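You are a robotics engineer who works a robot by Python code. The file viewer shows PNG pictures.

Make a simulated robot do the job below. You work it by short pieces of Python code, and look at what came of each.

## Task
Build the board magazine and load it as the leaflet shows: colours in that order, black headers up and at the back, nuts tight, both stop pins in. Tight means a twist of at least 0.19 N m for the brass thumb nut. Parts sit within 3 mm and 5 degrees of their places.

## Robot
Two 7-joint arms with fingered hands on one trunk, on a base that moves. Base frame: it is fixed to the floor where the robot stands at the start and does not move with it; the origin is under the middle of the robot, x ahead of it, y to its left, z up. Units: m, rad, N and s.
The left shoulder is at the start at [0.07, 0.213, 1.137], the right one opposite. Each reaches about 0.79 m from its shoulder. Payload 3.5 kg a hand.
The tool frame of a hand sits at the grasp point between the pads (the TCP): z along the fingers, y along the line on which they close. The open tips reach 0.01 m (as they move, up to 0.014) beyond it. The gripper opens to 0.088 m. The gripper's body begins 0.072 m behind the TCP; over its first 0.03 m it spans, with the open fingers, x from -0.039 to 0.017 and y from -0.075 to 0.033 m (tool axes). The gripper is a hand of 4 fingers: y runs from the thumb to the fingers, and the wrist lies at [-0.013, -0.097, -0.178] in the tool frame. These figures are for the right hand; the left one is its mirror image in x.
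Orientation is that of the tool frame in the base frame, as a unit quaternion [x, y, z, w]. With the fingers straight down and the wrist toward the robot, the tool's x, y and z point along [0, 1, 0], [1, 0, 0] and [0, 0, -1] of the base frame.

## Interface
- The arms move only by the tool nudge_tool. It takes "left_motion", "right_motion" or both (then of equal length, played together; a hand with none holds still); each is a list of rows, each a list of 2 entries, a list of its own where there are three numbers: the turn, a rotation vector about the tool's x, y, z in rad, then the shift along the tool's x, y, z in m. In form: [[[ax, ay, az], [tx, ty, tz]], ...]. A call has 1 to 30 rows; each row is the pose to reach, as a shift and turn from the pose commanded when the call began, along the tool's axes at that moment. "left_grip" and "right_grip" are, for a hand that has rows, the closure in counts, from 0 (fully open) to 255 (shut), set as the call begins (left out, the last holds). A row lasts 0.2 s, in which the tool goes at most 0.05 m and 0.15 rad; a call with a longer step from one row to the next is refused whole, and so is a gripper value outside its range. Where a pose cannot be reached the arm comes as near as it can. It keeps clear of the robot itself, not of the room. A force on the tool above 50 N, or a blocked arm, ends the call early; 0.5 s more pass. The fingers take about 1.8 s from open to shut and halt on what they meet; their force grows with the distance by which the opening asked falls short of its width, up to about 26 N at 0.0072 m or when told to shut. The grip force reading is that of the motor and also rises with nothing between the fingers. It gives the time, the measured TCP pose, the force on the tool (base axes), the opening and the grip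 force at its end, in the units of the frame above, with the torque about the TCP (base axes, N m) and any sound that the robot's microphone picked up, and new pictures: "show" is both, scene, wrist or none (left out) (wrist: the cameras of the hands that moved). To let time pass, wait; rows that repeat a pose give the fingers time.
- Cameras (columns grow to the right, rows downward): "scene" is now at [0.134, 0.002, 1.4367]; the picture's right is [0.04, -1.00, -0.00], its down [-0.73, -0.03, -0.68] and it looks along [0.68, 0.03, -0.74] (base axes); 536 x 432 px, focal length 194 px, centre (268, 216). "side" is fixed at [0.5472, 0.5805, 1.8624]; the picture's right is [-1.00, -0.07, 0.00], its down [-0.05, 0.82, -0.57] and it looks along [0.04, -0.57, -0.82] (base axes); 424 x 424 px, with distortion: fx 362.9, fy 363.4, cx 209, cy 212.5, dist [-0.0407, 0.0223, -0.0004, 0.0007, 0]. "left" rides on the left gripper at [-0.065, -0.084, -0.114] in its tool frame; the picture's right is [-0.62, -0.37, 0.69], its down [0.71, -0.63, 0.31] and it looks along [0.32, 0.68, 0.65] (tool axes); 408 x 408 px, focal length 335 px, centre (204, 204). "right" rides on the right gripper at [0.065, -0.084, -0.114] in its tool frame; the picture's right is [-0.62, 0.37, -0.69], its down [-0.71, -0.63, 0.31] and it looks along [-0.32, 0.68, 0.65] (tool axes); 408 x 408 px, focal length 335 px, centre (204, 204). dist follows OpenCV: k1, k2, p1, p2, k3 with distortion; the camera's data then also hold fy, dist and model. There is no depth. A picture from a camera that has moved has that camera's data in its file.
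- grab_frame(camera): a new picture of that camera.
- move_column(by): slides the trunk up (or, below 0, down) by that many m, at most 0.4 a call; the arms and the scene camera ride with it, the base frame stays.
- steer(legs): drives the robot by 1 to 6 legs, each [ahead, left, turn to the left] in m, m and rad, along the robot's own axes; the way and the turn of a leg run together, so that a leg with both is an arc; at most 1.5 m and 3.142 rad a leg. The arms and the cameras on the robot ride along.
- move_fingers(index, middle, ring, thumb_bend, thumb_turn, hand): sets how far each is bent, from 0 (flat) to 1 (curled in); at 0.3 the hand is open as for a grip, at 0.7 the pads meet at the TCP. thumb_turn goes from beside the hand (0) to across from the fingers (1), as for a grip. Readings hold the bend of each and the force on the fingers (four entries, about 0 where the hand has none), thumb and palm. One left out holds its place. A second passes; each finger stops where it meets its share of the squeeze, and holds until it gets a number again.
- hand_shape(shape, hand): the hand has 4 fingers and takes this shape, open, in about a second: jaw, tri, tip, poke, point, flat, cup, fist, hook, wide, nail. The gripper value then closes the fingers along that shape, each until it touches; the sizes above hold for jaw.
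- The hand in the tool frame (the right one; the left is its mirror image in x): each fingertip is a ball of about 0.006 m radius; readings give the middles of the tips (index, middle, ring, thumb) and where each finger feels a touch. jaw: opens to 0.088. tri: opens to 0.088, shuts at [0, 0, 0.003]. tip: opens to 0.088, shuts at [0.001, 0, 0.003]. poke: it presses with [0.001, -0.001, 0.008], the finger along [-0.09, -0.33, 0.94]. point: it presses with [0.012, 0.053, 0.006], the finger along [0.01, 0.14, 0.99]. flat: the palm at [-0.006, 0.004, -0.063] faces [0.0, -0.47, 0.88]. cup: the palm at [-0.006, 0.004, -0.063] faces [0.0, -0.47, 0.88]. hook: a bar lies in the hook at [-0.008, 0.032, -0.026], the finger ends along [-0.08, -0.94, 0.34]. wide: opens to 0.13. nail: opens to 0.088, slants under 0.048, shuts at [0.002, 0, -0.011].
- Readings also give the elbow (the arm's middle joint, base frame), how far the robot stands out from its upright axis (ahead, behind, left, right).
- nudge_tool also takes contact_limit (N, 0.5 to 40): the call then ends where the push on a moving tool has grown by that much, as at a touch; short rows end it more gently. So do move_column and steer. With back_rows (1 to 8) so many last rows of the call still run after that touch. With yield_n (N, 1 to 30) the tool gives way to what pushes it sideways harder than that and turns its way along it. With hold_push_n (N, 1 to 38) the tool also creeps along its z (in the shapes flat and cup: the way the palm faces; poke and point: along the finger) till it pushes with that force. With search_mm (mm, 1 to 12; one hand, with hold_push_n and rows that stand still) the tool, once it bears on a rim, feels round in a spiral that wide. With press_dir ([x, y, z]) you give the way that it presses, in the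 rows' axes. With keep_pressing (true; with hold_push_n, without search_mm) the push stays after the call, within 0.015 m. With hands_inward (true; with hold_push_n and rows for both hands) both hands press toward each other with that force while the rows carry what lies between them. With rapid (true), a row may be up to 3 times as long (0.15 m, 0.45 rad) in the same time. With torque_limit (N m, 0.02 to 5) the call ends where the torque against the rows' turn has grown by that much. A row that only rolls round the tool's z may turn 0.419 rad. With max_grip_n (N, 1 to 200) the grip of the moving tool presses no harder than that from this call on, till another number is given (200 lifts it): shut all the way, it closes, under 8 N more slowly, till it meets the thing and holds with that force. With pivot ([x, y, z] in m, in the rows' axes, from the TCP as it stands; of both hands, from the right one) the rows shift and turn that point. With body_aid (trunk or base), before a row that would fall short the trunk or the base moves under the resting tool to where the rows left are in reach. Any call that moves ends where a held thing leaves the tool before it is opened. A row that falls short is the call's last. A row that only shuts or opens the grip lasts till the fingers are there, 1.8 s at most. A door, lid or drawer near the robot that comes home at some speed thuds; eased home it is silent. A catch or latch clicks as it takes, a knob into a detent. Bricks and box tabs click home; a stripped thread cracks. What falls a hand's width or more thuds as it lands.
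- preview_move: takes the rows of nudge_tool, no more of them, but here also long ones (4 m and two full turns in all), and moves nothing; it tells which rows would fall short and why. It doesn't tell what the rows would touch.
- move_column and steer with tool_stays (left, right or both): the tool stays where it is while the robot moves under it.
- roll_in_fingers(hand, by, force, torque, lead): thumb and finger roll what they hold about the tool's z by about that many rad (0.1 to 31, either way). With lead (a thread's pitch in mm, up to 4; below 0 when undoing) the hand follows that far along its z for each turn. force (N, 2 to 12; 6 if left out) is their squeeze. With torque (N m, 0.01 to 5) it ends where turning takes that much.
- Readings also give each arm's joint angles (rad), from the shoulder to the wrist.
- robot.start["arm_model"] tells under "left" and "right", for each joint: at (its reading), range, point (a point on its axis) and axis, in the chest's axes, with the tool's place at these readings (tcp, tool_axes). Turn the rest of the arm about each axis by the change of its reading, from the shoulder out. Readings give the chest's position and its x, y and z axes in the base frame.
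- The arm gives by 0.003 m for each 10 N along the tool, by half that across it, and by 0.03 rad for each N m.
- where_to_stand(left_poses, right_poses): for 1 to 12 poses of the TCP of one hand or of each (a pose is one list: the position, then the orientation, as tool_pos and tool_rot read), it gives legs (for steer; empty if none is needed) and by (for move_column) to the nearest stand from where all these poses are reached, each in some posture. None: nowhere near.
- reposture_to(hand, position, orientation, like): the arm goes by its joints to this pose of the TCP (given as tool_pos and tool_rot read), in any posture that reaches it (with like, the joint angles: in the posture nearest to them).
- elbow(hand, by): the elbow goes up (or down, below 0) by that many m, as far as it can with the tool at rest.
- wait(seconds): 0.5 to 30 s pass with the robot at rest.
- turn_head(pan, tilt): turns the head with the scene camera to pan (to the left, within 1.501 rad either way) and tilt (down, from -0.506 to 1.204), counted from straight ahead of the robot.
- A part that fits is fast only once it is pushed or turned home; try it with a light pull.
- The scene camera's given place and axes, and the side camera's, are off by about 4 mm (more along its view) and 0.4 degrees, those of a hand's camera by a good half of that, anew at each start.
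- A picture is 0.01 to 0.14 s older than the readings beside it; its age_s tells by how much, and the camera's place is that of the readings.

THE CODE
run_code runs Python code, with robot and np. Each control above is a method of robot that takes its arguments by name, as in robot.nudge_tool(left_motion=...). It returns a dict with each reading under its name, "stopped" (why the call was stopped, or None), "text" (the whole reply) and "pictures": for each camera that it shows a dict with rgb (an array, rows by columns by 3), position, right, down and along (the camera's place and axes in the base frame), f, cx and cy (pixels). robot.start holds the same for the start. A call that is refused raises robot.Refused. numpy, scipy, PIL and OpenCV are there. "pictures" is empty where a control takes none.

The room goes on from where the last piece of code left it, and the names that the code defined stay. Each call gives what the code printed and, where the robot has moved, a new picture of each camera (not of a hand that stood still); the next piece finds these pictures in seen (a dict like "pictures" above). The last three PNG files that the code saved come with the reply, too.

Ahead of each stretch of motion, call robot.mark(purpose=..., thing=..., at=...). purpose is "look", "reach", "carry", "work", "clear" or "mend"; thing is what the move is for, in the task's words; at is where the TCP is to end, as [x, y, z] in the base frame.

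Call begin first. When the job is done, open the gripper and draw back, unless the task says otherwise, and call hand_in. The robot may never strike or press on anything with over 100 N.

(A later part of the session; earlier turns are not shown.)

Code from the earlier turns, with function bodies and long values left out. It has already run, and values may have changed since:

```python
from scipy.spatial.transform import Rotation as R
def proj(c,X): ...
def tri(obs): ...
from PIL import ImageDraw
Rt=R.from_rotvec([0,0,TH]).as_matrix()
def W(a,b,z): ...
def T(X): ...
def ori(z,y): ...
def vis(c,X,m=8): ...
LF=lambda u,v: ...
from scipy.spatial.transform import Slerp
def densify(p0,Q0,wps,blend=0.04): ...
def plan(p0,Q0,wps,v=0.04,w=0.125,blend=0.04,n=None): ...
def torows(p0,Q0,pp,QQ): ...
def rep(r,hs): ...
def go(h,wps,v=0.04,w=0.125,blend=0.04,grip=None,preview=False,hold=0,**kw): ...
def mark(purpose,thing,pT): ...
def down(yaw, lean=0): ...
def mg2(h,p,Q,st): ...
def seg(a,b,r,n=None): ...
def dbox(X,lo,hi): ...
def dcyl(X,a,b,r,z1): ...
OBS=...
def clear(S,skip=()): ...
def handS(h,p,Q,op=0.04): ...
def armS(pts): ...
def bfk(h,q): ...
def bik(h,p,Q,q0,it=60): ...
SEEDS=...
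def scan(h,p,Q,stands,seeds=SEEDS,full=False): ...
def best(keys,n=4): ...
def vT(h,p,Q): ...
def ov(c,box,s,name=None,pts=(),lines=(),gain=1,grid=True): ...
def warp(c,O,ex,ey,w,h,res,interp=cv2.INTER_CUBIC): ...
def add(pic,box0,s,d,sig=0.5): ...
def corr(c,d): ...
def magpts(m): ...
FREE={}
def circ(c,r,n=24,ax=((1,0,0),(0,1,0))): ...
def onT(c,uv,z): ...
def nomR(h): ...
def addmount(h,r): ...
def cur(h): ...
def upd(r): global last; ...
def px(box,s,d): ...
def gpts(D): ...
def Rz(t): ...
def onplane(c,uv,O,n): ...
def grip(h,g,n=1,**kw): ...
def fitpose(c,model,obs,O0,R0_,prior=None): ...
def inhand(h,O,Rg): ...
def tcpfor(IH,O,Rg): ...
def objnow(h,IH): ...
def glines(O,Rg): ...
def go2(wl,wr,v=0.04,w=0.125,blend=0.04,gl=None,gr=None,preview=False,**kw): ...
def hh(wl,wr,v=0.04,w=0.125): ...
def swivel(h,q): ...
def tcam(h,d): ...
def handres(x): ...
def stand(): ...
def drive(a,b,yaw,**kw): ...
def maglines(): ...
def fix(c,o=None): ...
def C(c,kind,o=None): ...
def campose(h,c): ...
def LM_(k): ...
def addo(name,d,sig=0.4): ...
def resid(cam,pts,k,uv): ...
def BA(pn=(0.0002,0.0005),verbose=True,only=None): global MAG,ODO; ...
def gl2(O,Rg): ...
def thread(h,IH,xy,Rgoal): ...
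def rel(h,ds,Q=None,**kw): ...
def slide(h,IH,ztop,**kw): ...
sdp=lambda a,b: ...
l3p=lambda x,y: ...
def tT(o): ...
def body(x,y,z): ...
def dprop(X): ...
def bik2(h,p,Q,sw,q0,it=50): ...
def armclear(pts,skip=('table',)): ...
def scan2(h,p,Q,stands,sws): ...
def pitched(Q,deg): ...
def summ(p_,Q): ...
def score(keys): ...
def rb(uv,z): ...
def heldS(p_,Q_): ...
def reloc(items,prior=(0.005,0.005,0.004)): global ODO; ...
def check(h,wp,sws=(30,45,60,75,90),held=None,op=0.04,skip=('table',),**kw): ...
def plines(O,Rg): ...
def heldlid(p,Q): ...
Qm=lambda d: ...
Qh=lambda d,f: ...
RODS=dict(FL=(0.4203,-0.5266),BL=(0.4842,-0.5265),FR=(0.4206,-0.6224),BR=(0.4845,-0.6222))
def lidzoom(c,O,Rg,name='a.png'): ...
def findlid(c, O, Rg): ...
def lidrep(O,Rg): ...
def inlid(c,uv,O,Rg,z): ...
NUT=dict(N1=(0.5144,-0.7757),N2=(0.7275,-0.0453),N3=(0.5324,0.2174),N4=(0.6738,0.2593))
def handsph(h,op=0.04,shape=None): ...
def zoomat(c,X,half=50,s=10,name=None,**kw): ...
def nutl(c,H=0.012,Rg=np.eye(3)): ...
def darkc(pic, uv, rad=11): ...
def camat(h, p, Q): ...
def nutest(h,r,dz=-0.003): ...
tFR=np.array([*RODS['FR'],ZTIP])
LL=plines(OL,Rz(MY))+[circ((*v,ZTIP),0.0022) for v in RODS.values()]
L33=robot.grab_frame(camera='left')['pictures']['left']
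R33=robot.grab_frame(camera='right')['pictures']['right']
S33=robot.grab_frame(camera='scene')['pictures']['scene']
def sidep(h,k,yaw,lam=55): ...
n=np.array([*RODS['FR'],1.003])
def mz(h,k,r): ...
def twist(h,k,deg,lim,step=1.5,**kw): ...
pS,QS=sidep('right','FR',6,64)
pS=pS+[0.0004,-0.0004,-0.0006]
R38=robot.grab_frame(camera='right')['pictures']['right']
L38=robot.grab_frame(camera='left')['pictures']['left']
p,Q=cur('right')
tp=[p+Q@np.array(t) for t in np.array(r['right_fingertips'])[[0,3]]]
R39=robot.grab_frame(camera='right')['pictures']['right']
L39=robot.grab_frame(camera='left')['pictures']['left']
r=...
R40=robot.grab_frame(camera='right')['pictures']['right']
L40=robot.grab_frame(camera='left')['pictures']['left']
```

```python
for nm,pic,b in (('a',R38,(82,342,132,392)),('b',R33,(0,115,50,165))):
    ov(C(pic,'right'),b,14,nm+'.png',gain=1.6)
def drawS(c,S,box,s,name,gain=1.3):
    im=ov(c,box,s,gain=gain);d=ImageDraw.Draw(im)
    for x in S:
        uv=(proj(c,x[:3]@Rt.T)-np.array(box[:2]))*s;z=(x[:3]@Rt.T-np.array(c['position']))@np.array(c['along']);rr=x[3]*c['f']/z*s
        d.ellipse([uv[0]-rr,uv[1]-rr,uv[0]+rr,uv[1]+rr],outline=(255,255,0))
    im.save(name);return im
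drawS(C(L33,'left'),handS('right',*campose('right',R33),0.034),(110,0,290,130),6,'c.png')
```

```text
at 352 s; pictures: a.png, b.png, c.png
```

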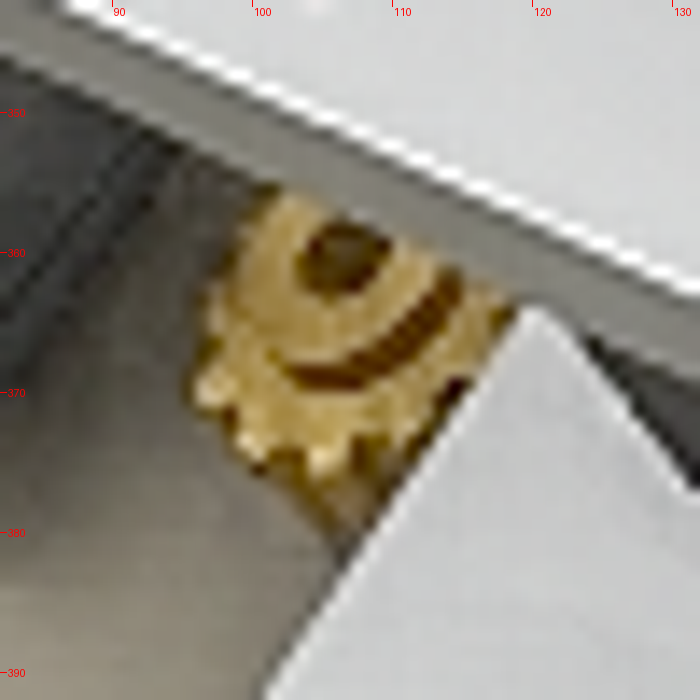

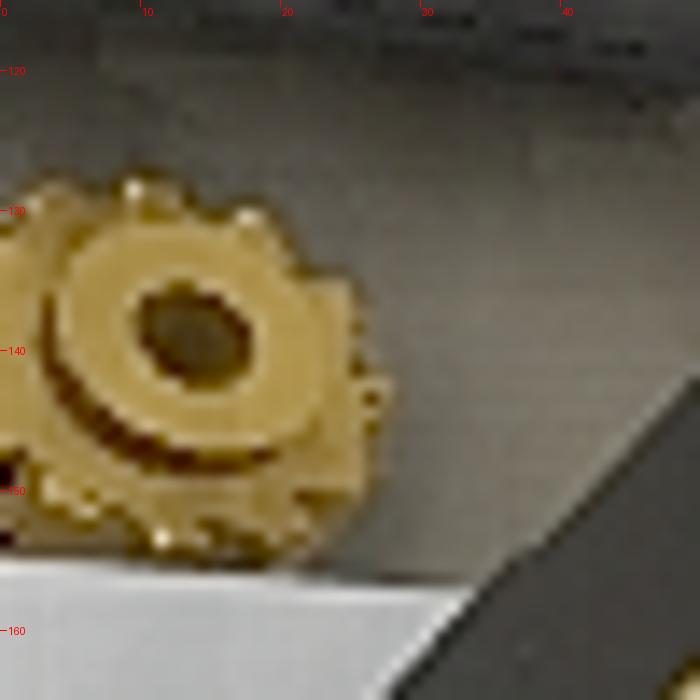

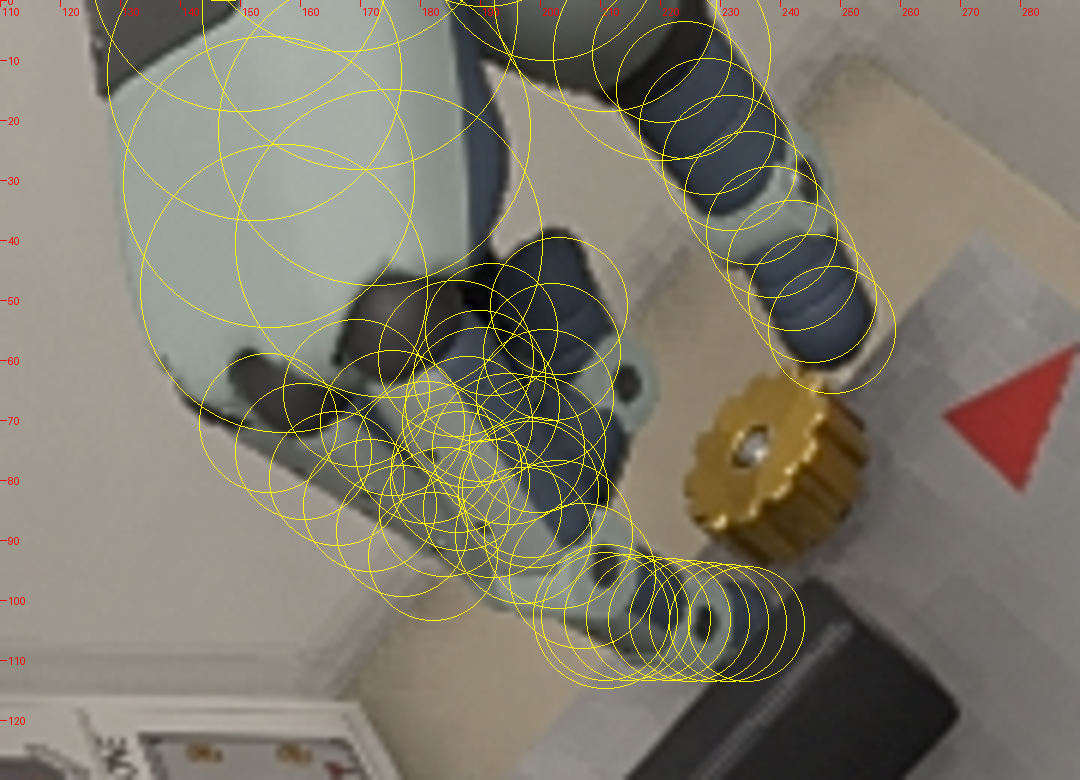

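```python
c3=C(R33,'right');c8=C(R38,'right')
X,res=tri([(c3,(13.9,138.9)),(c8,(82+342/14,342+258/14))]);print(T(X),res,onT(c3,(13.9,138.9),0.836),onT(c8,(82+342/14,342+258/14),0.836))
print('wall bottom',onT(c3,np.array((0,515))/4.6,0.822),onT(c3,np.array((235,562))/4.6,0.822))
for z in (0.845,0.85,0.855,0.86): print(z,onT(c3,np.array((0,432))/4.6,z),onT(c3,np.array((228,461))/4.6,z))
print('plate',onT(c3,(0,154.7),0.837),onT(c3,(32,156.6),0.837))
cs=C(S33,'scene');print('rack front',onT(cs,(220+478/9,240+712/9),0.822),onT(cs,(220+232/9,240+835/9),0.822))
NF=np.array([0.414,-0.484,0.836])
BA_=[0.399,0.439,0.479,0.519,0.559,0.598]
GAP={'boards':lambda X:np.min([dbox(X,(a-0.003,-0.4445,0.82),(a+0.001,-0.3665,0.9255)) for a in BA_],0),'rackw':lambda X:dbox(X,(0.378,-0.457,0.8),(0.62,-0.35,0.855)),'mag':OBS['mag'],'lid':OBS['lid']}
def gapclear(h,p,Q,op=0.034):
    S=handS(h,p,Q,op);d={k:(f(S[:,:3])-S[:,3]).min() for k,f in GAP.items()};return d
out=[]
for h in ('left','right'):
  for yaw in range(-20,21,5):
    for lean in range(-16,17,2):
      for pit in (-6,0,6):
        Q=pitched(down(yaw,lean),pit);p=np.r_[NF[:2],0.8288]-Q@np.array([0,0,0.003]);d=gapclear(h,p,Q)
        out.append((min(d.values()),h,yaw,lean,pit,{k:round(v*1000,1) for k,v in d.items()}))
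out.sort(key=lambda x:-x[0])
for h in ('left','right'):
    for o in [o for o in out if o[1]==h][:5]+[o for o in out if o[1]==h and o[4]==0][:3]: print(o)
```

```text
[ 0.4135 -0.4849  0.8376] [array([ 0.1, -0. ]), array([-0. ,  0.1])] [ 0.414  -0.4841  0.836 ] [ 0.414  -0.4834  0.836 ]
wall bottom [ 0.4107 -0.4524  0.822 ] [ 0.4541 -0.4546  0.822 ]
0.845 [ 0.405  -0.4496  0.845 ] [ 0.445 -0.446  0.845]
0.85 [ 0.4033 -0.4529  0.85  ] [ 0.4426 -0.4494  0.85  ]
0.855 [ 0.4016 -0.4562  0.855 ] [ 0.4402 -0.4528  0.855 ]
0.86 [ 0.4    -0.4595  0.86  ] [ 0.4378 -0.4562  0.86  ]
plate [ 0.4018 -0.4998  0.837 ] [ 0.4259 -0.4993  0.837 ]
rack front [ 0.3901 -0.4523  0.822 ] [ 0.3889 -0.3514  0.822 ]
(np.float64(0.004350875031896996), 'left', 0, 8, -6, {'boards': np.float64(5.5), 'rackw': np.float64(4.4), 'mag': np.float64(4.6), 'lid': np.float64(20.3)})
(np.float64(0.003816278076729936), 'left', 5, 8, -6, {'boards': np.float64(3.8), 'rackw': np.float64(4.2), 'mag': np.float64(4.4), 'lid': np.float64(17.4)})
(np.float64(0.003748299452163071), 'left', 0, 10, -6, {'boards': np.float64(6.9), 'rackw': np.float64(5.5), 'mag': np.float64(3.7), 'lid': np.float64(18.7)})
(np.float64(0.0033178343136598953), 'left', 0, 6, -6, {'boards': np.float64(4.2), 'rackw': np.float64(3.3), 'mag': np.float64(5.0), 'lid': np.float64(22.2)})
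(np.float64(0.003129207050012725), 'left', 5, 10, -6, {'boards': np.float64(5.2), 'rackw': np.float64(5.1), 'mag': np.float64(3.1), 'lid': np.float64(16.0)})
(np.float64(0.0029235998879149575), 'left', 0, 10, 0, {'boards': np.float64(6.5), 'rackw': np.float64(2.9), 'mag': np.float64(3.0), 'lid': np.float64(3.7)})
(np.float64(0.0018142085300718088), 'left', 0, 8, 0, {'boards': np.float64(5.2), 'rackw': np.float64(1.8), 'mag': np.float64(3.8), 'lid': np.float64(6.0)})
(np.float64(0.0016818739174658901), 'left', 5, 8, 0, {'boards': np.float64(3.0), 'rackw': np.float64(1.7), 'mag': np.float64(4.5), 'lid': np.float64(2.5)})
(np.float64(0.003517878073868762), 'right', 0, -12, -6, {'boards': np.float64(4.4), 'rackw': np.float64(3.5), 'mag': np.float64(3.8), 'lid': np.float64(27.9)})
(np.float64(0.0030876723212163257), 'right', 5, -8, -6, {'boards': np.float64(11.6), 'rackw': np.float64(3.4), 'mag': np.float64(3.1), 'lid': np.float64(20.3)})
(np.float64(0.0027810413832309484), 'right', 0, -12, 0, {'boards': np.float64(2.8), 'rackw': np.float64(3.0), 'mag': np.float64(3.3), 'lid': np.float64(20.7)})
(np.float64(0.0024297346529694817), 'right', 0, -10, -6, {'boards': np.float64(7.2), 'rackw': np.float64(4.8), 'mag': np.float64(2.4), 'lid': np.float64(25.4)})
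(np.float64(0.0022654899678151326), 'right', 10, -6, -6, {'boards': np.float64(11.9), 'rackw': np.float64(2.3), 'mag': np.float64(2.3), 'lid': np.float64(16.0)})
(np.float64(0.0027810413832309484), 'right', 0, -12, 0, {'boards': np.float64(2.8), 'rackw': np.float64(3.0), 'mag': np.float64(3.3), 'lid': np.float64(20.7)})
(np.float64(0.0019891957220400467), 'right', 0, -10, 0, {'boards': np.float64(5.9), 'rackw': np.float64(4.1), 'mag': np.float64(2.0), 'lid': np.float64(17.5)})
(np.float64(0.0019014474280551561), 'right', 5, -8, 0, {'boards': np.float64(10.8), 'rackw': np.float64(1.9), 'mag': np.float64(3.0), 'lid': np.float64(10.5)})
at 352 s; pictures: none, as the robot has not moved
```

```python
stn=stand()
for h,yaw,lean,pit in (('left',0,10,-3),('left',-8,10,-3),('right',2,-10,-3)):
    Q=pitched(down(yaw,lean),pit);p=np.r_[NF[:2],0.8288]-Q@np.array([0,0,0.003])
    print(h,gapclear(h,p,Q))
    for dp in ([0,0,0],[-0.06,0,0.06],[0,0,0.15]):
        m,cl,q=scan2(h,p+dp,Q,[stn],[15,30,45,60,75,90]);print('  ',dp,np.round(m[0],2),np.round(cl[0]*1000),np.round(q[0,m[0].argmax()],2))
# handover: nut axis horizontal; left z = u, right z = -u, pinch lines crossed
best=[]
for P in [(0.42,-0.42,1.08),(0.45,-0.44,1.12),(0.50,-0.45,1.10),(0.36,-0.42,1.0)]:
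  for ua in (-130,-115,-100):
   for el in (-20,0,20):
    u=np.array([np.cos(np.radians(ua))*np.cos(np.radians(el)),np.sin(np.radians(ua))*np.cos(np.radians(el)),-np.sin(np.radians(el))])
    f=np.cross([0,0,1.],u);f/=np.linalg.norm(f);up=np.cross(u,f)
    if up[2]<0: up=-up
    rl=list(range(-135,136,45))
    yv=lambda r_:f*np.cos(np.radians(r_))+up*np.sin(np.radians(r_))
    def sc(h,z,rs):
        n_=len(rs);Rc=Rz(stn[2]);c_=stn[[0,1,3]]
        pp=np.tile(Rc.T@(np.array(P)-c_),(n_,1));QQ=np.array([Rc.T@ori(z,yv(r_)) for r_ in rs])
        return np.max([bik(h,pp,QQ,np.tile(s,(n_,1)))[1] for s in SEEDS[:2]],0)
    ml=sc('left',u,rl);mr=sc('right',-u,rl)
    for i,a in enumerate(rl):
        for j,b in enumerate(rl):
            if abs(a-b)==90: best.append((round(min(ml[i],mr[j]),2),P,ua,el,a,b,round(ml[i],2),round(mr[j],2)))
best.sort(key=lambda x:-x[0])
for b in best[:14]: print(b)
```

```text
left {'boards': np.float64(0.00671763155101913), 'rackw': np.float64(0.004235426182182769), 'mag': np.float64(0.003563509737628385), 'lid': np.float64(0.011237058014176425)}
   [0, 0, 0] [-1. -1. -1. -1. -1. -1.] [ 32.  12.  -2.  31.  54. -21.] [ 1.65 -0.38  0.55  1.58  1.2   0.04  1.19]
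   [-0.06, 0, 0.06] [-1. -1. -1. -1. -1. -1.] [ 88.  62.  50.  86. 212. 206.] [ 2.01 -0.38  0.8   1.82  1.14 -0.12  1.39]
   [0, 0, 0.15] [-1. -1. -1. -1. -1. -1.] [158. 141. 157. 206. 253. -36.] [ 2.22 -0.38  0.97  1.87  1.23 -0.17  1.1 ]
left {'boards': np.float64(0.010366700020206435), 'rackw': np.float64(0.005538450785086097), 'mag': np.float64(0.00039168204126106484), 'lid': np.float64(0.016656979738901692)}
   [0, 0, 0] [-1. -1. -1. -1. -1. -1.] [ 42.  22.  15.  47.  59. -26.] [ 1.66 -0.38  0.55  1.65  1.18  0.16  1.13]
   [-0.06, 0, 0.06] [-1. -1. -1. -1. -1. -1.] [ 92.  72.  59.  97. 204. 209.] [ 2.01 -0.38  0.8   1.88  1.14 -0.01  1.33]
   [0, 0, 0.15] [-1. -1. -1. -1. -1. -1.] [159. 144. 156. 201. 262. 101.] [ 2.24 -0.38  0.98  1.94  1.2  -0.07  1.04]
right {'boards': np.float64(0.007518892452904075), 'rackw': np.float64(0.0030753321628629853), 'mag': np.float64(0.003077988047768496), 'lid': np.float64(0.019959027056338605)}
   [0, 0, 0] [-1.    0.18  0.37  0.5   0.49  0.48] [43. 49. 49. 46. 44. 43.] [ 1.42  0.14  0.88  2.01  0.87  1.14 -0.4 ]
   [-0.06, 0, 0.06] [-1. -1. -1. -1. -1. -1.] [116. 127. 139. 139. 124. 119.] [ 1.74 -0.38  0.61  2.36  1.4   0.99  0.93]
   [0, 0, 0.15] [ 0.12  0.13  0.1  -1.   -1.   -1.  ] [149. 149. 149. 155. 192. 162.] [ 2.08 -0.09  0.92  2.38  1.09  0.71  0.29]
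(np.float64(0.59), (0.5, -0.45, 1.1), -130, -20, 0, 90, np.float64(0.62), np.float64(0.59))
(np.float64(0.56), (0.5, -0.45, 1.1), -100, 20, -135, -45, np.float64(0.58), np.float64(0.56))
(np.float64(0.56), (0.5, -0.45, 1.1), -100, 20, 90, 0, np.float64(0.56), np.float64(0.66))
(np.float64(0.55), (0.5, -0.45, 1.1), -100, -20, 135, 45, np.float64(0.55), np.float64(0.66))
(np.float64(0.54), (0.5, -0.45, 1.1), -115, 20, 90, 0, np.float64(0.69), np.float64(0.54))
(np.float64(0.53), (0.5, -0.45, 1.1), -130, -20, -45, -135, np.float64(0.53), np.float64(0.6))
(np.float64(0.53), (0.5, -0.45, 1.1), -130, 20, 45, 135, np.float64(0.63), np.float64(0.53))
(np.float64(0.53), (0.5, -0.45, 1.1), -115, 0, 135, 45, np.float64(0.53), np.float64(0.54))
(np.float64(0.51), (0.45, -0.44, 1.12), -100, 0, 135, 45, np.float64(0.51), np.float64(0.58))
(np.float64(0.48), (0.5, -0.45, 1.1), -115, -20, 0, -90, np.float64(0.48), np.float64(0.53))
(np.float64(0.48), (0.5, -0.45, 1.1), -115, -20, 0, 90, np.float64(0.48), np.float64(0.8))
(np.float64(0.46), (0.45, -0.44, 1.12), -130, 0, 45, 135, np.float64(0.55), np.float64(0.46))
(np.float64(0.45), (0.5, -0.45, 1.1), -100, 0, -135, -45, np.float64(0.56), np.float64(0.45))
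(np.float64(0.44), (0.5, -0.45, 1.1), -115, 0, 45, 135, np.float64(0.44), np.float64(0.66))
at 352 s; pictures: none, as the robot has not moved
```

```python
QG=pitched(down(2,-10.5),-3);pG=np.r_[NF[:2],0.8288]-QG@np.array([0,0,0.003])
ST=[(a,b,y,z) for a in (0.0,0.03,0.06) for b in (-0.33,-0.29,-0.25) for y in (-0.55,-0.45,-0.33) for z in (1.16,1.21,1.26)]
TG={'g0':('right',[(pG,QG)]),'g1':('right',[(pG+[0,0,0.1],QG)]),'g2':('right',[(pG+[-0.03,0,0.2],down(20))]),
 'N3':('left',[((*NUT['N3'],0.833),down(y)) for y in (0,40)]),'N4':('left',[((*NUT['N4'],0.833),down(y)) for y in (30,50)]),
 'lFL':('left',[((*RODS['FL'],1.01),down(y)) for y in (-105,)]),'lBL':('left',[((*RODS['BL'],1.01),down(y)) for y in (-60,)]),'lBR':('left',[((*RODS['BR'],1.01),down(y)) for y in (-105,)]),
 'sFL':('left',[sidep('left','FL',5,64)]),'sBL':('left',[sidep('left','BL',5,64)]),'sBR':('right',[sidep('right','BR',-10,64)]),'sFL2':('left',[sidep('left','FL',-15,64)])}
RES={k:np.array([scan(h,p,Q,ST,seeds=SEEDS[:2]) for p,Q in L_]).max(0) for k,(h,L_) in TG.items()}
sc=np.array(list(RES.values())).min(0)
for i in np.argsort(-sc)[:10]: print(ST[i],{k:round(float(v[i]),2) for k,v in RES.items()})
```

```text
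(0.03, -0.25, -0.55, 1.21) {'g0': 0.52, 'g1': 0.46, 'g2': 0.35, 'N3': 0.61, 'N4': 0.65, 'lFL': 0.66, 'lBL': 0.52, 'lBR': 0.32, 'sFL': 0.32, 'sBL': 0.44, 'sBR': 0.9, 'sFL2': 0.34}
(0.0, -0.25, -0.55, 1.21) {'g0': 0.45, 'g1': 0.48, 'g2': 0.48, 'N3': 0.67, 'N4': 0.48, 'lFL': 0.67, 'lBL': 0.55, 'lBR': 0.31, 'sFL': 0.37, 'sBL': 0.5, 'sBR': 0.73, 'sFL2': 0.41}
(0.03, -0.25, -0.55, 1.26) {'g0': 0.54, 'g1': 0.52, 'g2': 0.37, 'N3': 0.76, 'N4': 0.51, 'lFL': 0.66, 'lBL': 0.53, 'lBR': 0.31, 'sFL': 0.43, 'sBL': 0.54, 'sBR': 0.78, 'sFL2': 0.46}
(0.0, -0.25, -0.55, 1.16) {'g0': 0.48, 'g1': 0.46, 'g2': 0.49, 'N3': 0.57, 'N4': 0.64, 'lFL': 0.66, 'lBL': 0.53, 'lBR': 0.31, 'sFL': 0.3, 'sBL': 0.44, 'sBR': 0.82, 'sFL2': 0.34}
(0.0, -0.29, -0.45, 1.16) {'g0': 0.45, 'g1': 0.44, 'g2': 0.38, 'N3': 0.67, 'N4': 0.37, 'lFL': 0.65, 'lBL': 0.54, 'lBR': 0.3, 'sFL': 0.27, 'sBL': 0.4, 'sBR': 1.07, 'sFL2': 0.31}
(0.06, -0.25, -0.55, 1.26) {'g0': 0.64, 'g1': 0.42, 'g2': 0.25, 'N3': 0.71, 'N4': 0.7, 'lFL': 0.64, 'lBL': 0.51, 'lBR': 0.32, 'sFL': 0.39, 'sBL': 0.48, 'sBR': 0.93, 'sFL2': 0.4}
(0.03, -0.25, -0.55, 1.16) {'g0': 0.52, 'g1': 0.4, 'g2': 0.37, 'N3': 0.5, 'N4': 0.74, 'lFL': 0.66, 'lBL': 0.51, 'lBR': 0.33, 'sFL': 0.25, 'sBL': 0.37, 'sBR': 0.98, 'sFL2': 0.27}
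(0.03, -0.29, -0.45, 1.21) {'g0': 0.46, 'g1': 0.39, 'g2': 0.24, 'N3': 0.7, 'N4': 0.46, 'lFL': 0.65, 'lBL': 0.52, 'lBR': 0.31, 'sFL': 0.27, 'sBL': 0.4, 'sBR': 1.01, 'sFL2': 0.31}
(0.06, -0.25, -0.55, 1.21) {'g0': 0.53, 'g1': 0.34, 'g2': 0.23, 'N3': 0.56, 'N4': 0.82, 'lFL': 0.65, 'lBL': 0.5, 'lBR': 0.33, 'sFL': 0.29, 'sBL': 0.38, 'sBR': 1.04, 'sFL2': 0.29}
(0.0, -0.25, -0.55, 1.26) {'g0': 0.45, 'g1': 0.48, 'g2': 0.49, 'N3': 0.81, 'N4': 0.23, 'lFL': 0.66, 'lBL': 0.56, 'lBR': 0.29, 'sFL': 0.47, 'sBL': 0.61, 'sBR': 0.6, 'sFL2': 0.52}
at 352 s; pictures: none, as the robot has not moved
```

```python
p0,Q0=cur('right')
wp=[(p0+[0,-0.02,0.022],Q0),((0.46,-0.655,1.06),down(25,10))]
go('right',wp,preview=True)
mark('clear','brass thumb nut',wp[-1][0])
r=grip('right',155,n=1)
r=go('right',wp,blend=0.015)
mark('mend','brass thumb nut',pG)
r=drive(0.03,-0.25,-0.55);rep(r,['left','right'])
L41=robot.grab_frame(camera='left')['pictures']['left'];R41=robot.grab_frame(camera='right')['pictures']['right']
pts=[FREE[k] for k in ('p1','p2','sFL','sFR','sBL','sBR','HF','LPF','LPB','Ltri')]+[NF]
ov(C(R41,'right'),(0,0,408,408),2.6,'a.png',pts=pts,lines=LL,gain=1.3)
ov(C(L41,'left'),(0,0,408,408),2.6,'b.png',pts=pts,lines=LL,gain=1.3)
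```

```text
12 rows; every row is in reach
right fingertips at the last pose, as now bent (base frame): [[0.657, -0.462, 1.058], [0.657, -0.485, 1.108], [0.665, -0.498, 1.112], [0.636, -0.484, 1.059]]
right t356.5 T [ 0.4192 -0.6251  0.9989] F [ 0.9 -0.4  0.5] M [ 0.03 -0.01  0.  ] w 0.0347 gf 0.0 ff [0.1, 0.0, 0.0, 0.1, 0.0, 0.1] q [ 1.86  1.09  0.39  1.97 -0.49 -0.27 -0.6 ] stopped: None
    left_mean force: [0.14, -0.14, -0.09] | right_mean force: [-0.26, -0.12, -0.17] | right joints allow a turn about the tool's z of: [4.712, -1.396]
    tips [[-0.0001, 0.0231, 0.0028], [-0.0071, -0.004, -0.0391], [-0.0214, -0.0061, -0.0472], [0.0006, -0.0244, 0.0024]]
right t359.9 T [ 0.461  -0.6571  1.0611] F [-0.2 -0.3 -0.6] M [-0.01 -0.03  0.01] w 0.0348 gf 0.0 ff [0.1, 0.0, 0.0, 0.0, 0.0, 0.0] q [ 2.43  0.6   0.28  1.93 -0.02 -0.35 -1.07] stopped: None
    right joints allow a turn about the tool's z of: [2.967, -3.142]
    err mm [ 1.8 -0.1  0.3] deg [-0.23 -0.13 -0.07]
stand [ 0.0315 -0.2521 -0.5511  1.2595] None t 361.8
left t361.8 T [ 0.3879 -0.4393  1.0555] F [ 0.7  0.3 -0.7] M [-0.03  0.03 -0.01] w 0.0 gf 6.8 ff [0.1, 0.0, 0.0, 0.0, 0.0, 0.0] q [ 1.97  0.62  1.21  2.22  0.73  0.15 -1.03] stopped: None
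right t361.8 T [ 0.3543 -0.6381  1.0618] F [0.6 0.1 0.5] M [0. 0. 0.] w 0.0348 gf 0.1 ff [0.1, 0.0, 0.0, 0.0, 0.0, 0.0] q [ 2.43  0.6   0.28  1.93 -0.02 -0.35 -1.07] stopped: None
at 362 s; pictures: scene, right, left, side, a.png, b.png
```

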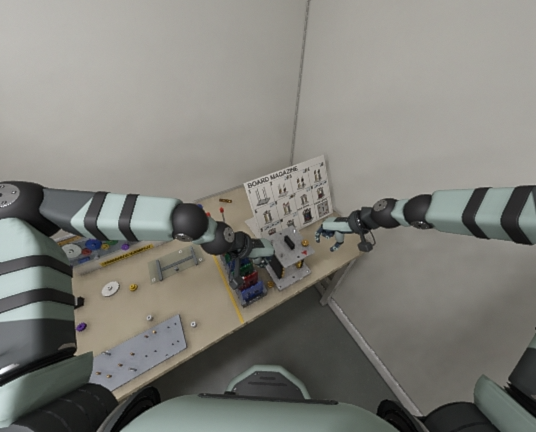

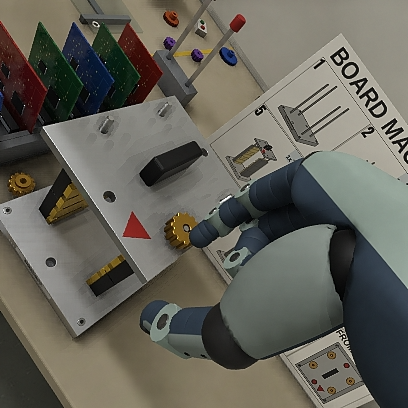

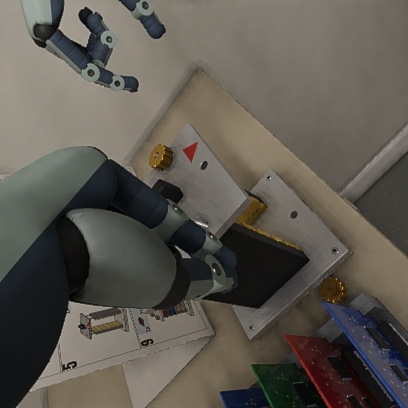

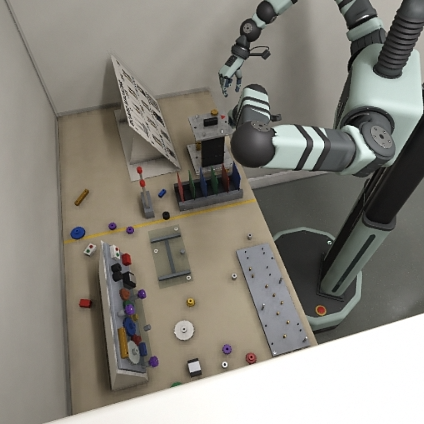

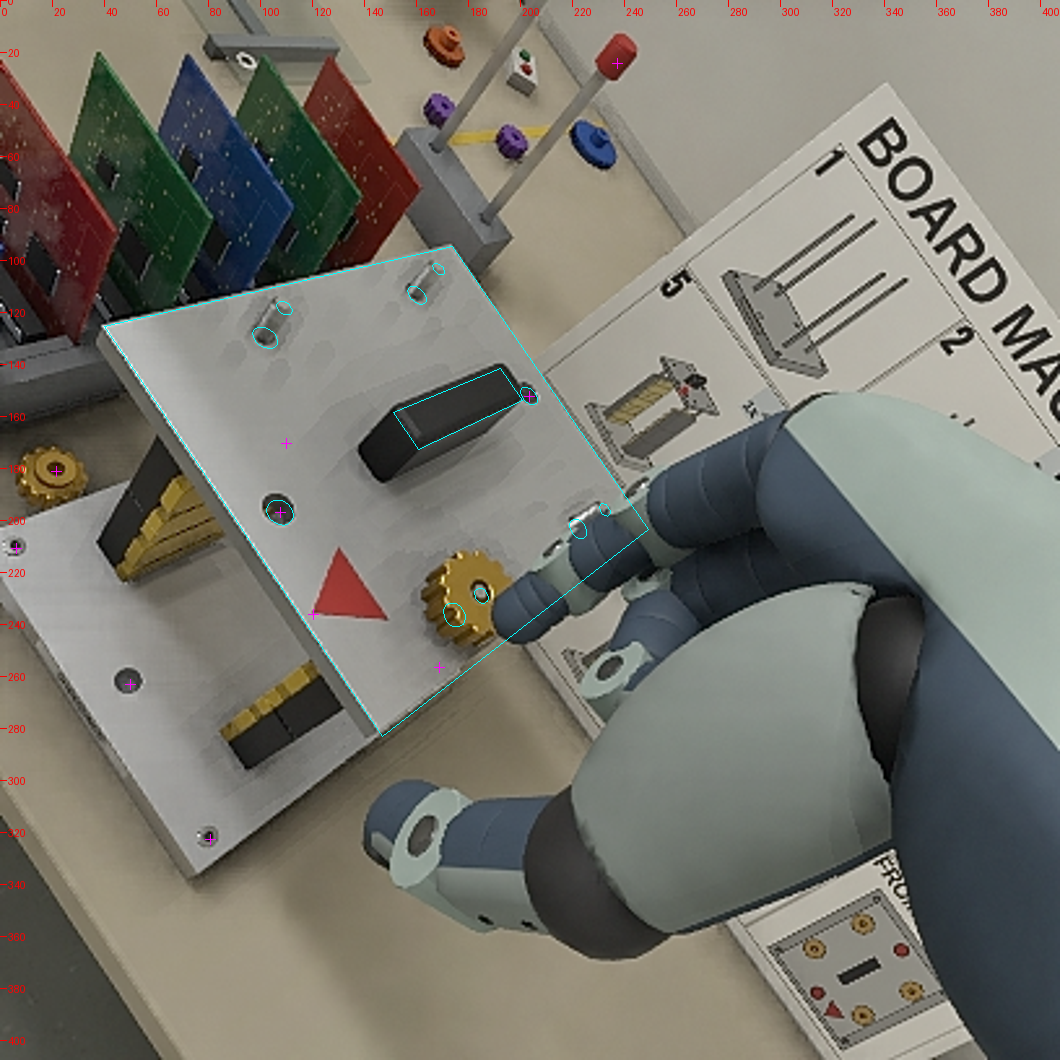

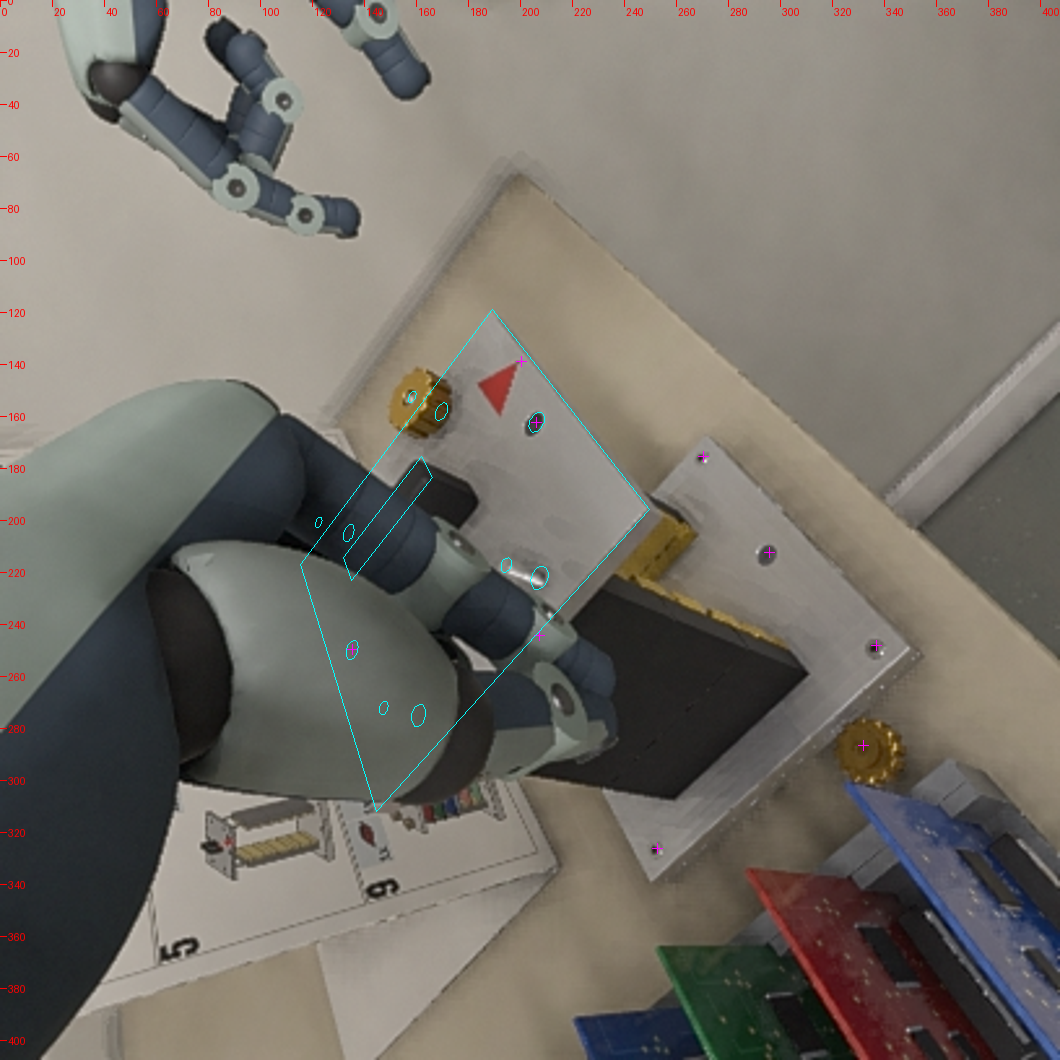

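```python
oR=px((0,0),2.6,{'HF':(128,681),'sFR':(208,836),'sFL':(15,545),'LPF':(278,509),'LPB':(528,393),'Ltri':(312,614),'p2':(615,57)});del oR['p2']
oLf=px((0,0),2.6,{'HF':(766,555),'sFR':(702,457),'sFL':(874,649),'sBL':(655,850),'LPF':(534,424),'Ltri':(520,360)})
reloc([(R41,'right',oR),(L41,'left',oLf)])
NF=onT(C(R41,'right'),np.array((54,467))/2.6,0.836);print(NF)
pG=np.r_[NF[:2],0.8288]-QG@np.array([0,0,0.003])
stn=stand()
def msc(h,P,Qs,stn=None,ns=2):
    stn=stand() if stn is None else stn
    n_=len(Qs);Rc=Rz(stn[2]);c_=stn[[0,1,3]]
    pp=np.broadcast_to((np.array(P)-c_)@Rc,(n_,3));QQ=np.array([Rc.T@Q for Q in Qs])
    return np.max([bik(h,pp,QQ,np.tile(s,(n_,1)))[1] for s in SEEDS[:ns]],0)
ang=lambda A,B:np.degrees(R.from_matrix(A@B.T).magnitude())
best=[]
for P in [(0.42,-0.45,1.10),(0.46,-0.45,1.13),(0.38,-0.44,1.08)]:
  cand=[]
  for ua in (-150,-135,-120,-105,-90):
   for el in (-20,0,20,40):
    u=np.array([np.cos(np.radians(ua))*np.cos(np.radians(el)),np.sin(np.radians(ua))*np.cos(np.radians(el)),-np.sin(np.radians(el))])
    f=np.cross([0,0,1.],u);f/=np.linalg.norm(f);up=np.cross(u,f)
    yv=lambda r_:f*np.cos(np.radians(r_))+up*np.sin(np.radians(r_))
    for a in range(-90,136,22):
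        for b in (a-90,a+90): cand.append((ua,el,a,b,ori(u,yv(a)),ori(-u,yv(b))))
  ml=msc('left',P,[c[4] for c in cand]);mr=msc('right',P,[c[5] for c in cand])
  for c,x,y in zip(cand,ml,mr):
    if min(x,y)>0.4: best.append((round(max(ang(c[4],down(-85)),ang(c[5],QG))),P,c[:4],round(x,2),round(y,2),round(ang(c[4],down(-85))),round(ang(c[5],QG)),c[4],c[5]))
best.sort(key=lambda x:x[0])
for b in best[:12]: print(b[:7])
```

```text
ODO [0.2 0.8 1.7] [('HF', [0.7, 0.6]), ('sFR', [0.6, 0.6]), ('sFL', [0.6, 0.4]), ('LPF', [0.5, 0.1]), ('LPB', [0.3, 0.5]), ('Ltri', [0.3, -1.0]), ('HF', [1.5, -0.2]), ('sFR', [0.7, 0.2]), ('sFL', [1.1, -0.2]), ('sBL', [1.0, 0.1]), ('LPF', [1.2, 0.1]), ('Ltri', [0.8, 1.1])]
[ 0.4137 -0.4827  0.836 ]
(101, (0.46, -0.45, 1.13), (-120, 0, 108, 18), np.float64(0.65), np.float64(0.56), 101, 99)
(106, (0.42, -0.45, 1.1), (-150, 0, 42, 132), np.float64(0.62), np.float64(0.45), 91, 106)
(106, (0.46, -0.45, 1.13), (-150, 0, 42, 132), np.float64(0.69), np.float64(0.49), 91, 106)
(110, (0.42, -0.45, 1.1), (-150, -20, 20, 110), np.float64(0.48), np.float64(0.53), 110, 82)
(110, (0.46, -0.45, 1.13), (-150, -20, 20, 110), np.float64(0.48), np.float64(0.62), 110, 82)
(110, (0.38, -0.44, 1.08), (-150, -20, 20, 110), np.float64(0.48), np.float64(0.43), 110, 82)
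(111, (0.46, -0.45, 1.13), (-150, -20, 42, 132), np.float64(0.64), np.float64(0.59), 111, 93)
(111, (0.46, -0.45, 1.13), (-135, -20, 20, 110), np.float64(0.4), np.float64(0.8), 111, 91)
(112, (0.42, -0.45, 1.1), (-150, -20, -2, 88), np.float64(0.82), np.float64(0.45), 112, 75)
(112, (0.42, -0.45, 1.1), (-120, 0, 130, 40), np.float64(0.57), np.float64(0.57), 112, 97)
(112, (0.46, -0.45, 1.13), (-150, -20, -2, 88), np.float64(0.84), np.float64(0.53), 112, 75)
(112, (0.46, -0.45, 1.13), (-120, 0, 130, 40), np.float64(0.49), np.float64(0.63), 112, 97)
at 362 s; pictures: none, as the robot has not moved
```

```python
_,PH,_,_,_,_,_,QHL,QHR=best[0];PH=np.array(PH);uH=QHL[:,2]
for z in (1.02,0.99,0.96,0.94,0.92,0.90,0.88,0.86,0.845,0.832):
    row=[]
    for a in (0.39,0.4137):
        o=[(min(gapclear('right',np.array([a,b,z]),QG).values()),b) for b in np.arange(-0.49,-0.44,0.001)];m_=max(o);row.append((a,round(m_[0]*1000,1),round(m_[1],3)))
    print(z,row)
```

```text
1.02 [(0.39, np.float64(67.0), np.float64(-0.441)), (0.4137, np.float64(66.0), np.float64(-0.441))]
0.99 [(0.39, np.float64(51.7), np.float64(-0.441)), (0.4137, np.float64(51.7), np.float64(-0.441))]
0.96 [(0.39, np.float64(28.5), np.float64(-0.452)), (0.4137, np.float64(24.9), np.float64(-0.455))]
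0.94 [(0.39, np.float64(17.2), np.float64(-0.463)), (0.4137, np.float64(15.2), np.float64(-0.465))]
0.92 [(0.39, np.float64(15.0), np.float64(-0.469)), (0.4137, np.float64(12.2), np.float64(-0.472))]
0.9 [(0.39, np.float64(9.3), np.float64(-0.476)), (0.4137, np.float64(9.6), np.float64(-0.476))]
0.88 [(0.39, np.float64(9.9), np.float64(-0.477)), (0.4137, np.float64(6.9), np.float64(-0.48))]
0.86 [(0.39, np.float64(5.8), np.float64(-0.481)), (0.4137, np.float64(5.9), np.float64(-0.48))]
0.845 [(0.39, np.float64(5.7), np.float64(-0.481)), (0.4137, np.float64(4.9), np.float64(-0.482))]
0.832 [(0.39, np.float64(2.9), np.float64(-0.484)), (0.4137, np.float64(2.9), np.float64(-0.484))]
at 362 s; pictures: none, as the robot has not moved
```

```python
pLw=PH-uH*0.10
wl=[((0.44,-0.38,1.10),Slerp([0,1],R.from_matrix([cur('left')[1],QHL]))(0.45).as_matrix()),(pLw,QHL)]
wr=[((0.36,-0.56,1.05),down(18,0)),((0.37,-0.475,1.01),down(8,-8)),((0.395,-0.468,0.945),QG),((0.41,-0.476,0.90),QG)]
def chk2(h,wp,op=0.034,n=14):
    pp,QQ=plan(*cur(h),wp,n=n);print(h,[(round(1000*min(gapclear(h,p,Q,op).values())),round(1000*clear(handS(h,p,Q,op),('rack','mag','lid'))[0])) for p,Q in zip(pp,QQ)])
chk2('left',wl);chk2('right',wr);print(hh(wl,wr));go2(wl,wr,preview=True)
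```

```text
left [(80, 73), (93, 85), (108, 100), (124, 115), (139, 130), (145, 143), (150, 155), (153, 162), (156, 164), (160, 165), (162, 167), (161, 158), (147, 139), (140, 129)]
right [(61, 55), (58, 53), (55, 50), (50, 46), (42, 36), (33, 27), (27, 24), (29, 31), (31, 20), (16, 13), (11, 15), (12, 17), (10, 15), (8, 16)]
[0.12  0.114 0.109 0.104 0.098 0.094 0.09  0.088 0.09  0.097 0.109 0.117 0.129 0.144 0.158 0.167]
16 rows; every row is in reach
left fingertips at the last pose, as now bent (base frame): [[0.597, -0.183, 1.13], [0.615, -0.143, 1.129], [0.63, -0.139, 1.13], [0.603, -0.184, 1.127]]
right fingertips at the last pose, as now bent (base frame): [[0.562, -0.311, 0.898], [0.536, -0.321, 0.94], [0.537, -0.333, 0.95], [0.518, -0.328, 0.897]]
at 366 s; pictures: scene, side
```

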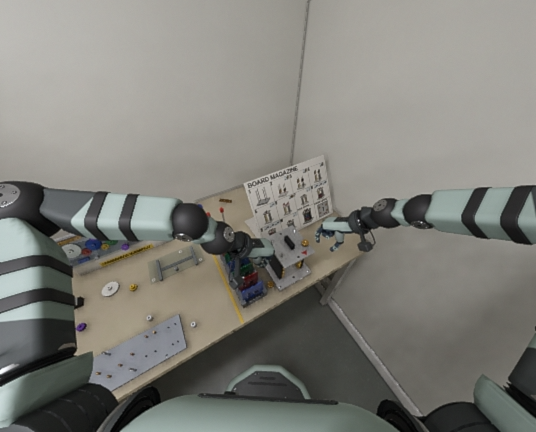

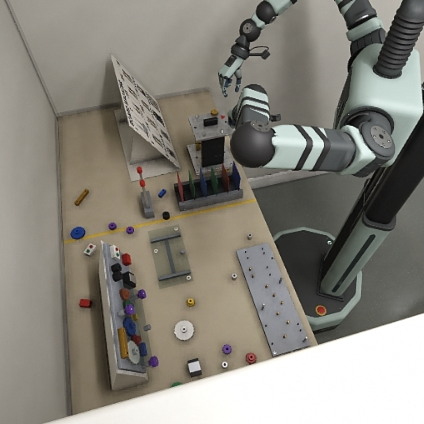

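```python
mark('mend','brass thumb nut',wr[-1][0])
r=go2(wl,wr,v=0.018,w=0.1,blend=0.03,gl=150)
L42=robot.grab_frame(camera='left')['pictures']['left'];R42=robot.grab_frame(camera='right')['pictures']['right']
def nutU(c): return [circ(c,0.0031),circ(c,0.008),circ(c-[0,0,0.004],0.012),circ(c-[0,0,0.014],0.012)]
BL_=[[(a,-0.4445,0.85),(a,-0.4445,0.9255),(a,-0.3665,0.9255),(a,-0.3665,0.85)] for a in BA_[:2]]
ov(C(R42,'right'),(0,0,408,408),2.6,'a.png',pts=pts,lines=LL+nutU(NF)+BL_,gain=1.4)
```

```text
left t372.3 T [ 0.5082 -0.3642  1.1298] F [-0.2 -0.   0.2] M [ 0.03  0.03 -0.01] w 0.0345 gf 0.1 ff [0.0, 0.0, 0.1, 0.0, 0.0, 0.0] q [ 0.67  0.68  2.2   1.22 -0.9  -1.55 -1.38] stopped: None
right t372.3 T [ 0.4078 -0.4761  0.9006] F [-0.  -0.6 -0.9] M [ 0.03 -0.02 -0.01] w 0.0348 gf 0.1 ff [0.0, 0.0, 0.1, 0.0, 0.0, 0.1] q [ 1.94 -0.18  0.58  1.97  0.48  0.71 -0.27] stopped: None
    left joints allow a turn about the tool's z of: [0.0, -6.283] | right joints allow a turn about the tool's z of: [0.873, -2.269]
     left err mm [-1.3 -1.8  0.7] deg [ 0.02 -0.13  0.14] elbow [ 0.4281 -0.047   1.0798]
     right err mm [-2.6  0.   0.5] deg [0.18 0.14 0.18] elbow [ 0.2524 -0.555   1.3419]
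at 372 s; pictures: scene, right, left, side, a.png
```

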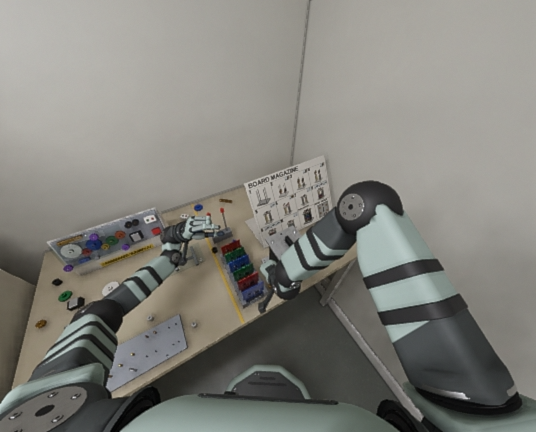

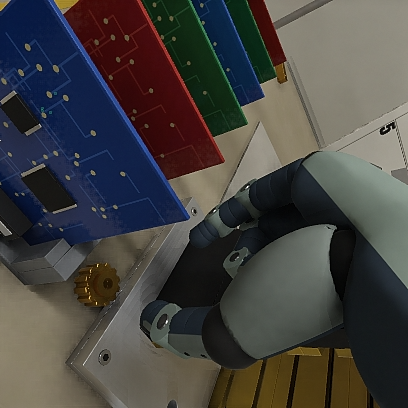

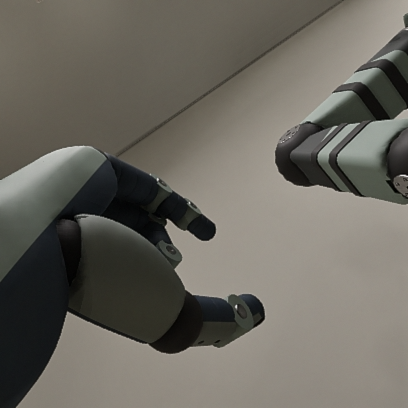

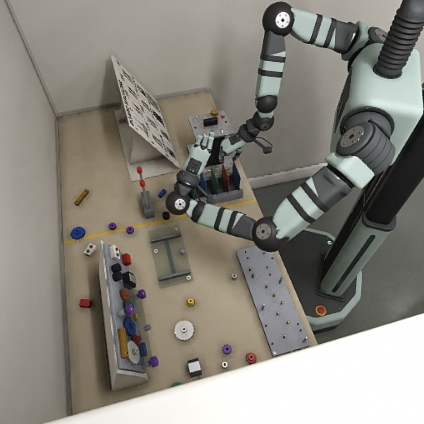

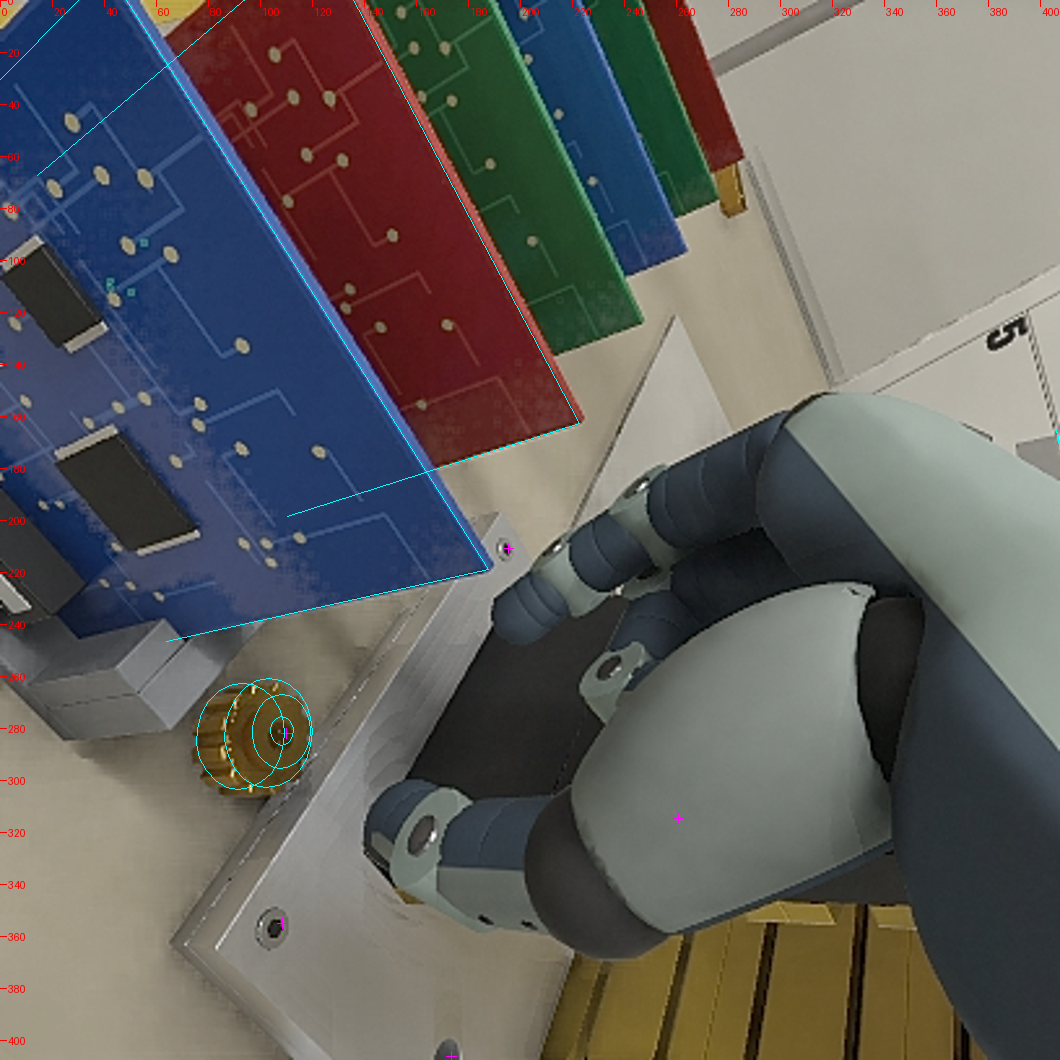

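```python
c=C(R42,'right');uv=darkc(R42,(108.3,283.5),6);NF2=onT(c,uv,0.836);print(uv,NF2,NF)
pG=np.r_[NF2[:2],0.8292]-QG@np.array([0,0,0.003])
mark('mend','brass thumb nut',pG)
r=go('right',[(pG+[0,0.0035,0.04],QG),(pG+[0,0.0015,0.015],QG),(pG,QG)],v=0.007,blend=0.01,contact_limit=3)
R43=robot.grab_frame(camera='right')['pictures']['right']
p,Q=cur('right');tp=[p+Q@np.array(t) for t in np.array(r['right_fingertips'])[[0,3]]];print(tp)
zoomat(C(R43,'right'),NF2,70,7,name='a.png',lines=nutU(NF2),gain=1.5)
```

```text
[107.9559 283.6544] [ 0.4124 -0.4834  0.836 ] [ 0.4137 -0.4827  0.836 ]
right t375.7 T [ 0.4144 -0.4832  0.8306] F [-0.8 -0.2  0.5] M [-0.01 -0.04  0.  ] w 0.0348 gf 0.0 ff [0.0, 0.0, 0.1, 0.0, 0.1, 0.0] q [ 1.7  -0.16  0.5   1.78  0.38  0.77 -0.43] stopped: None
    right joints allow a turn about the tool's z of: [1.047, -2.269]
    err mm [ 2.1 -0.4 -0.3] deg [-0.15 -0.11 -0.17]
[array([ 0.4375, -0.4829,  0.8304]), array([ 0.3901, -0.4841,  0.8281])]
box (121, 203, 261, 343) scale 7
at 376 s; pictures: scene, right, side, a.png
```

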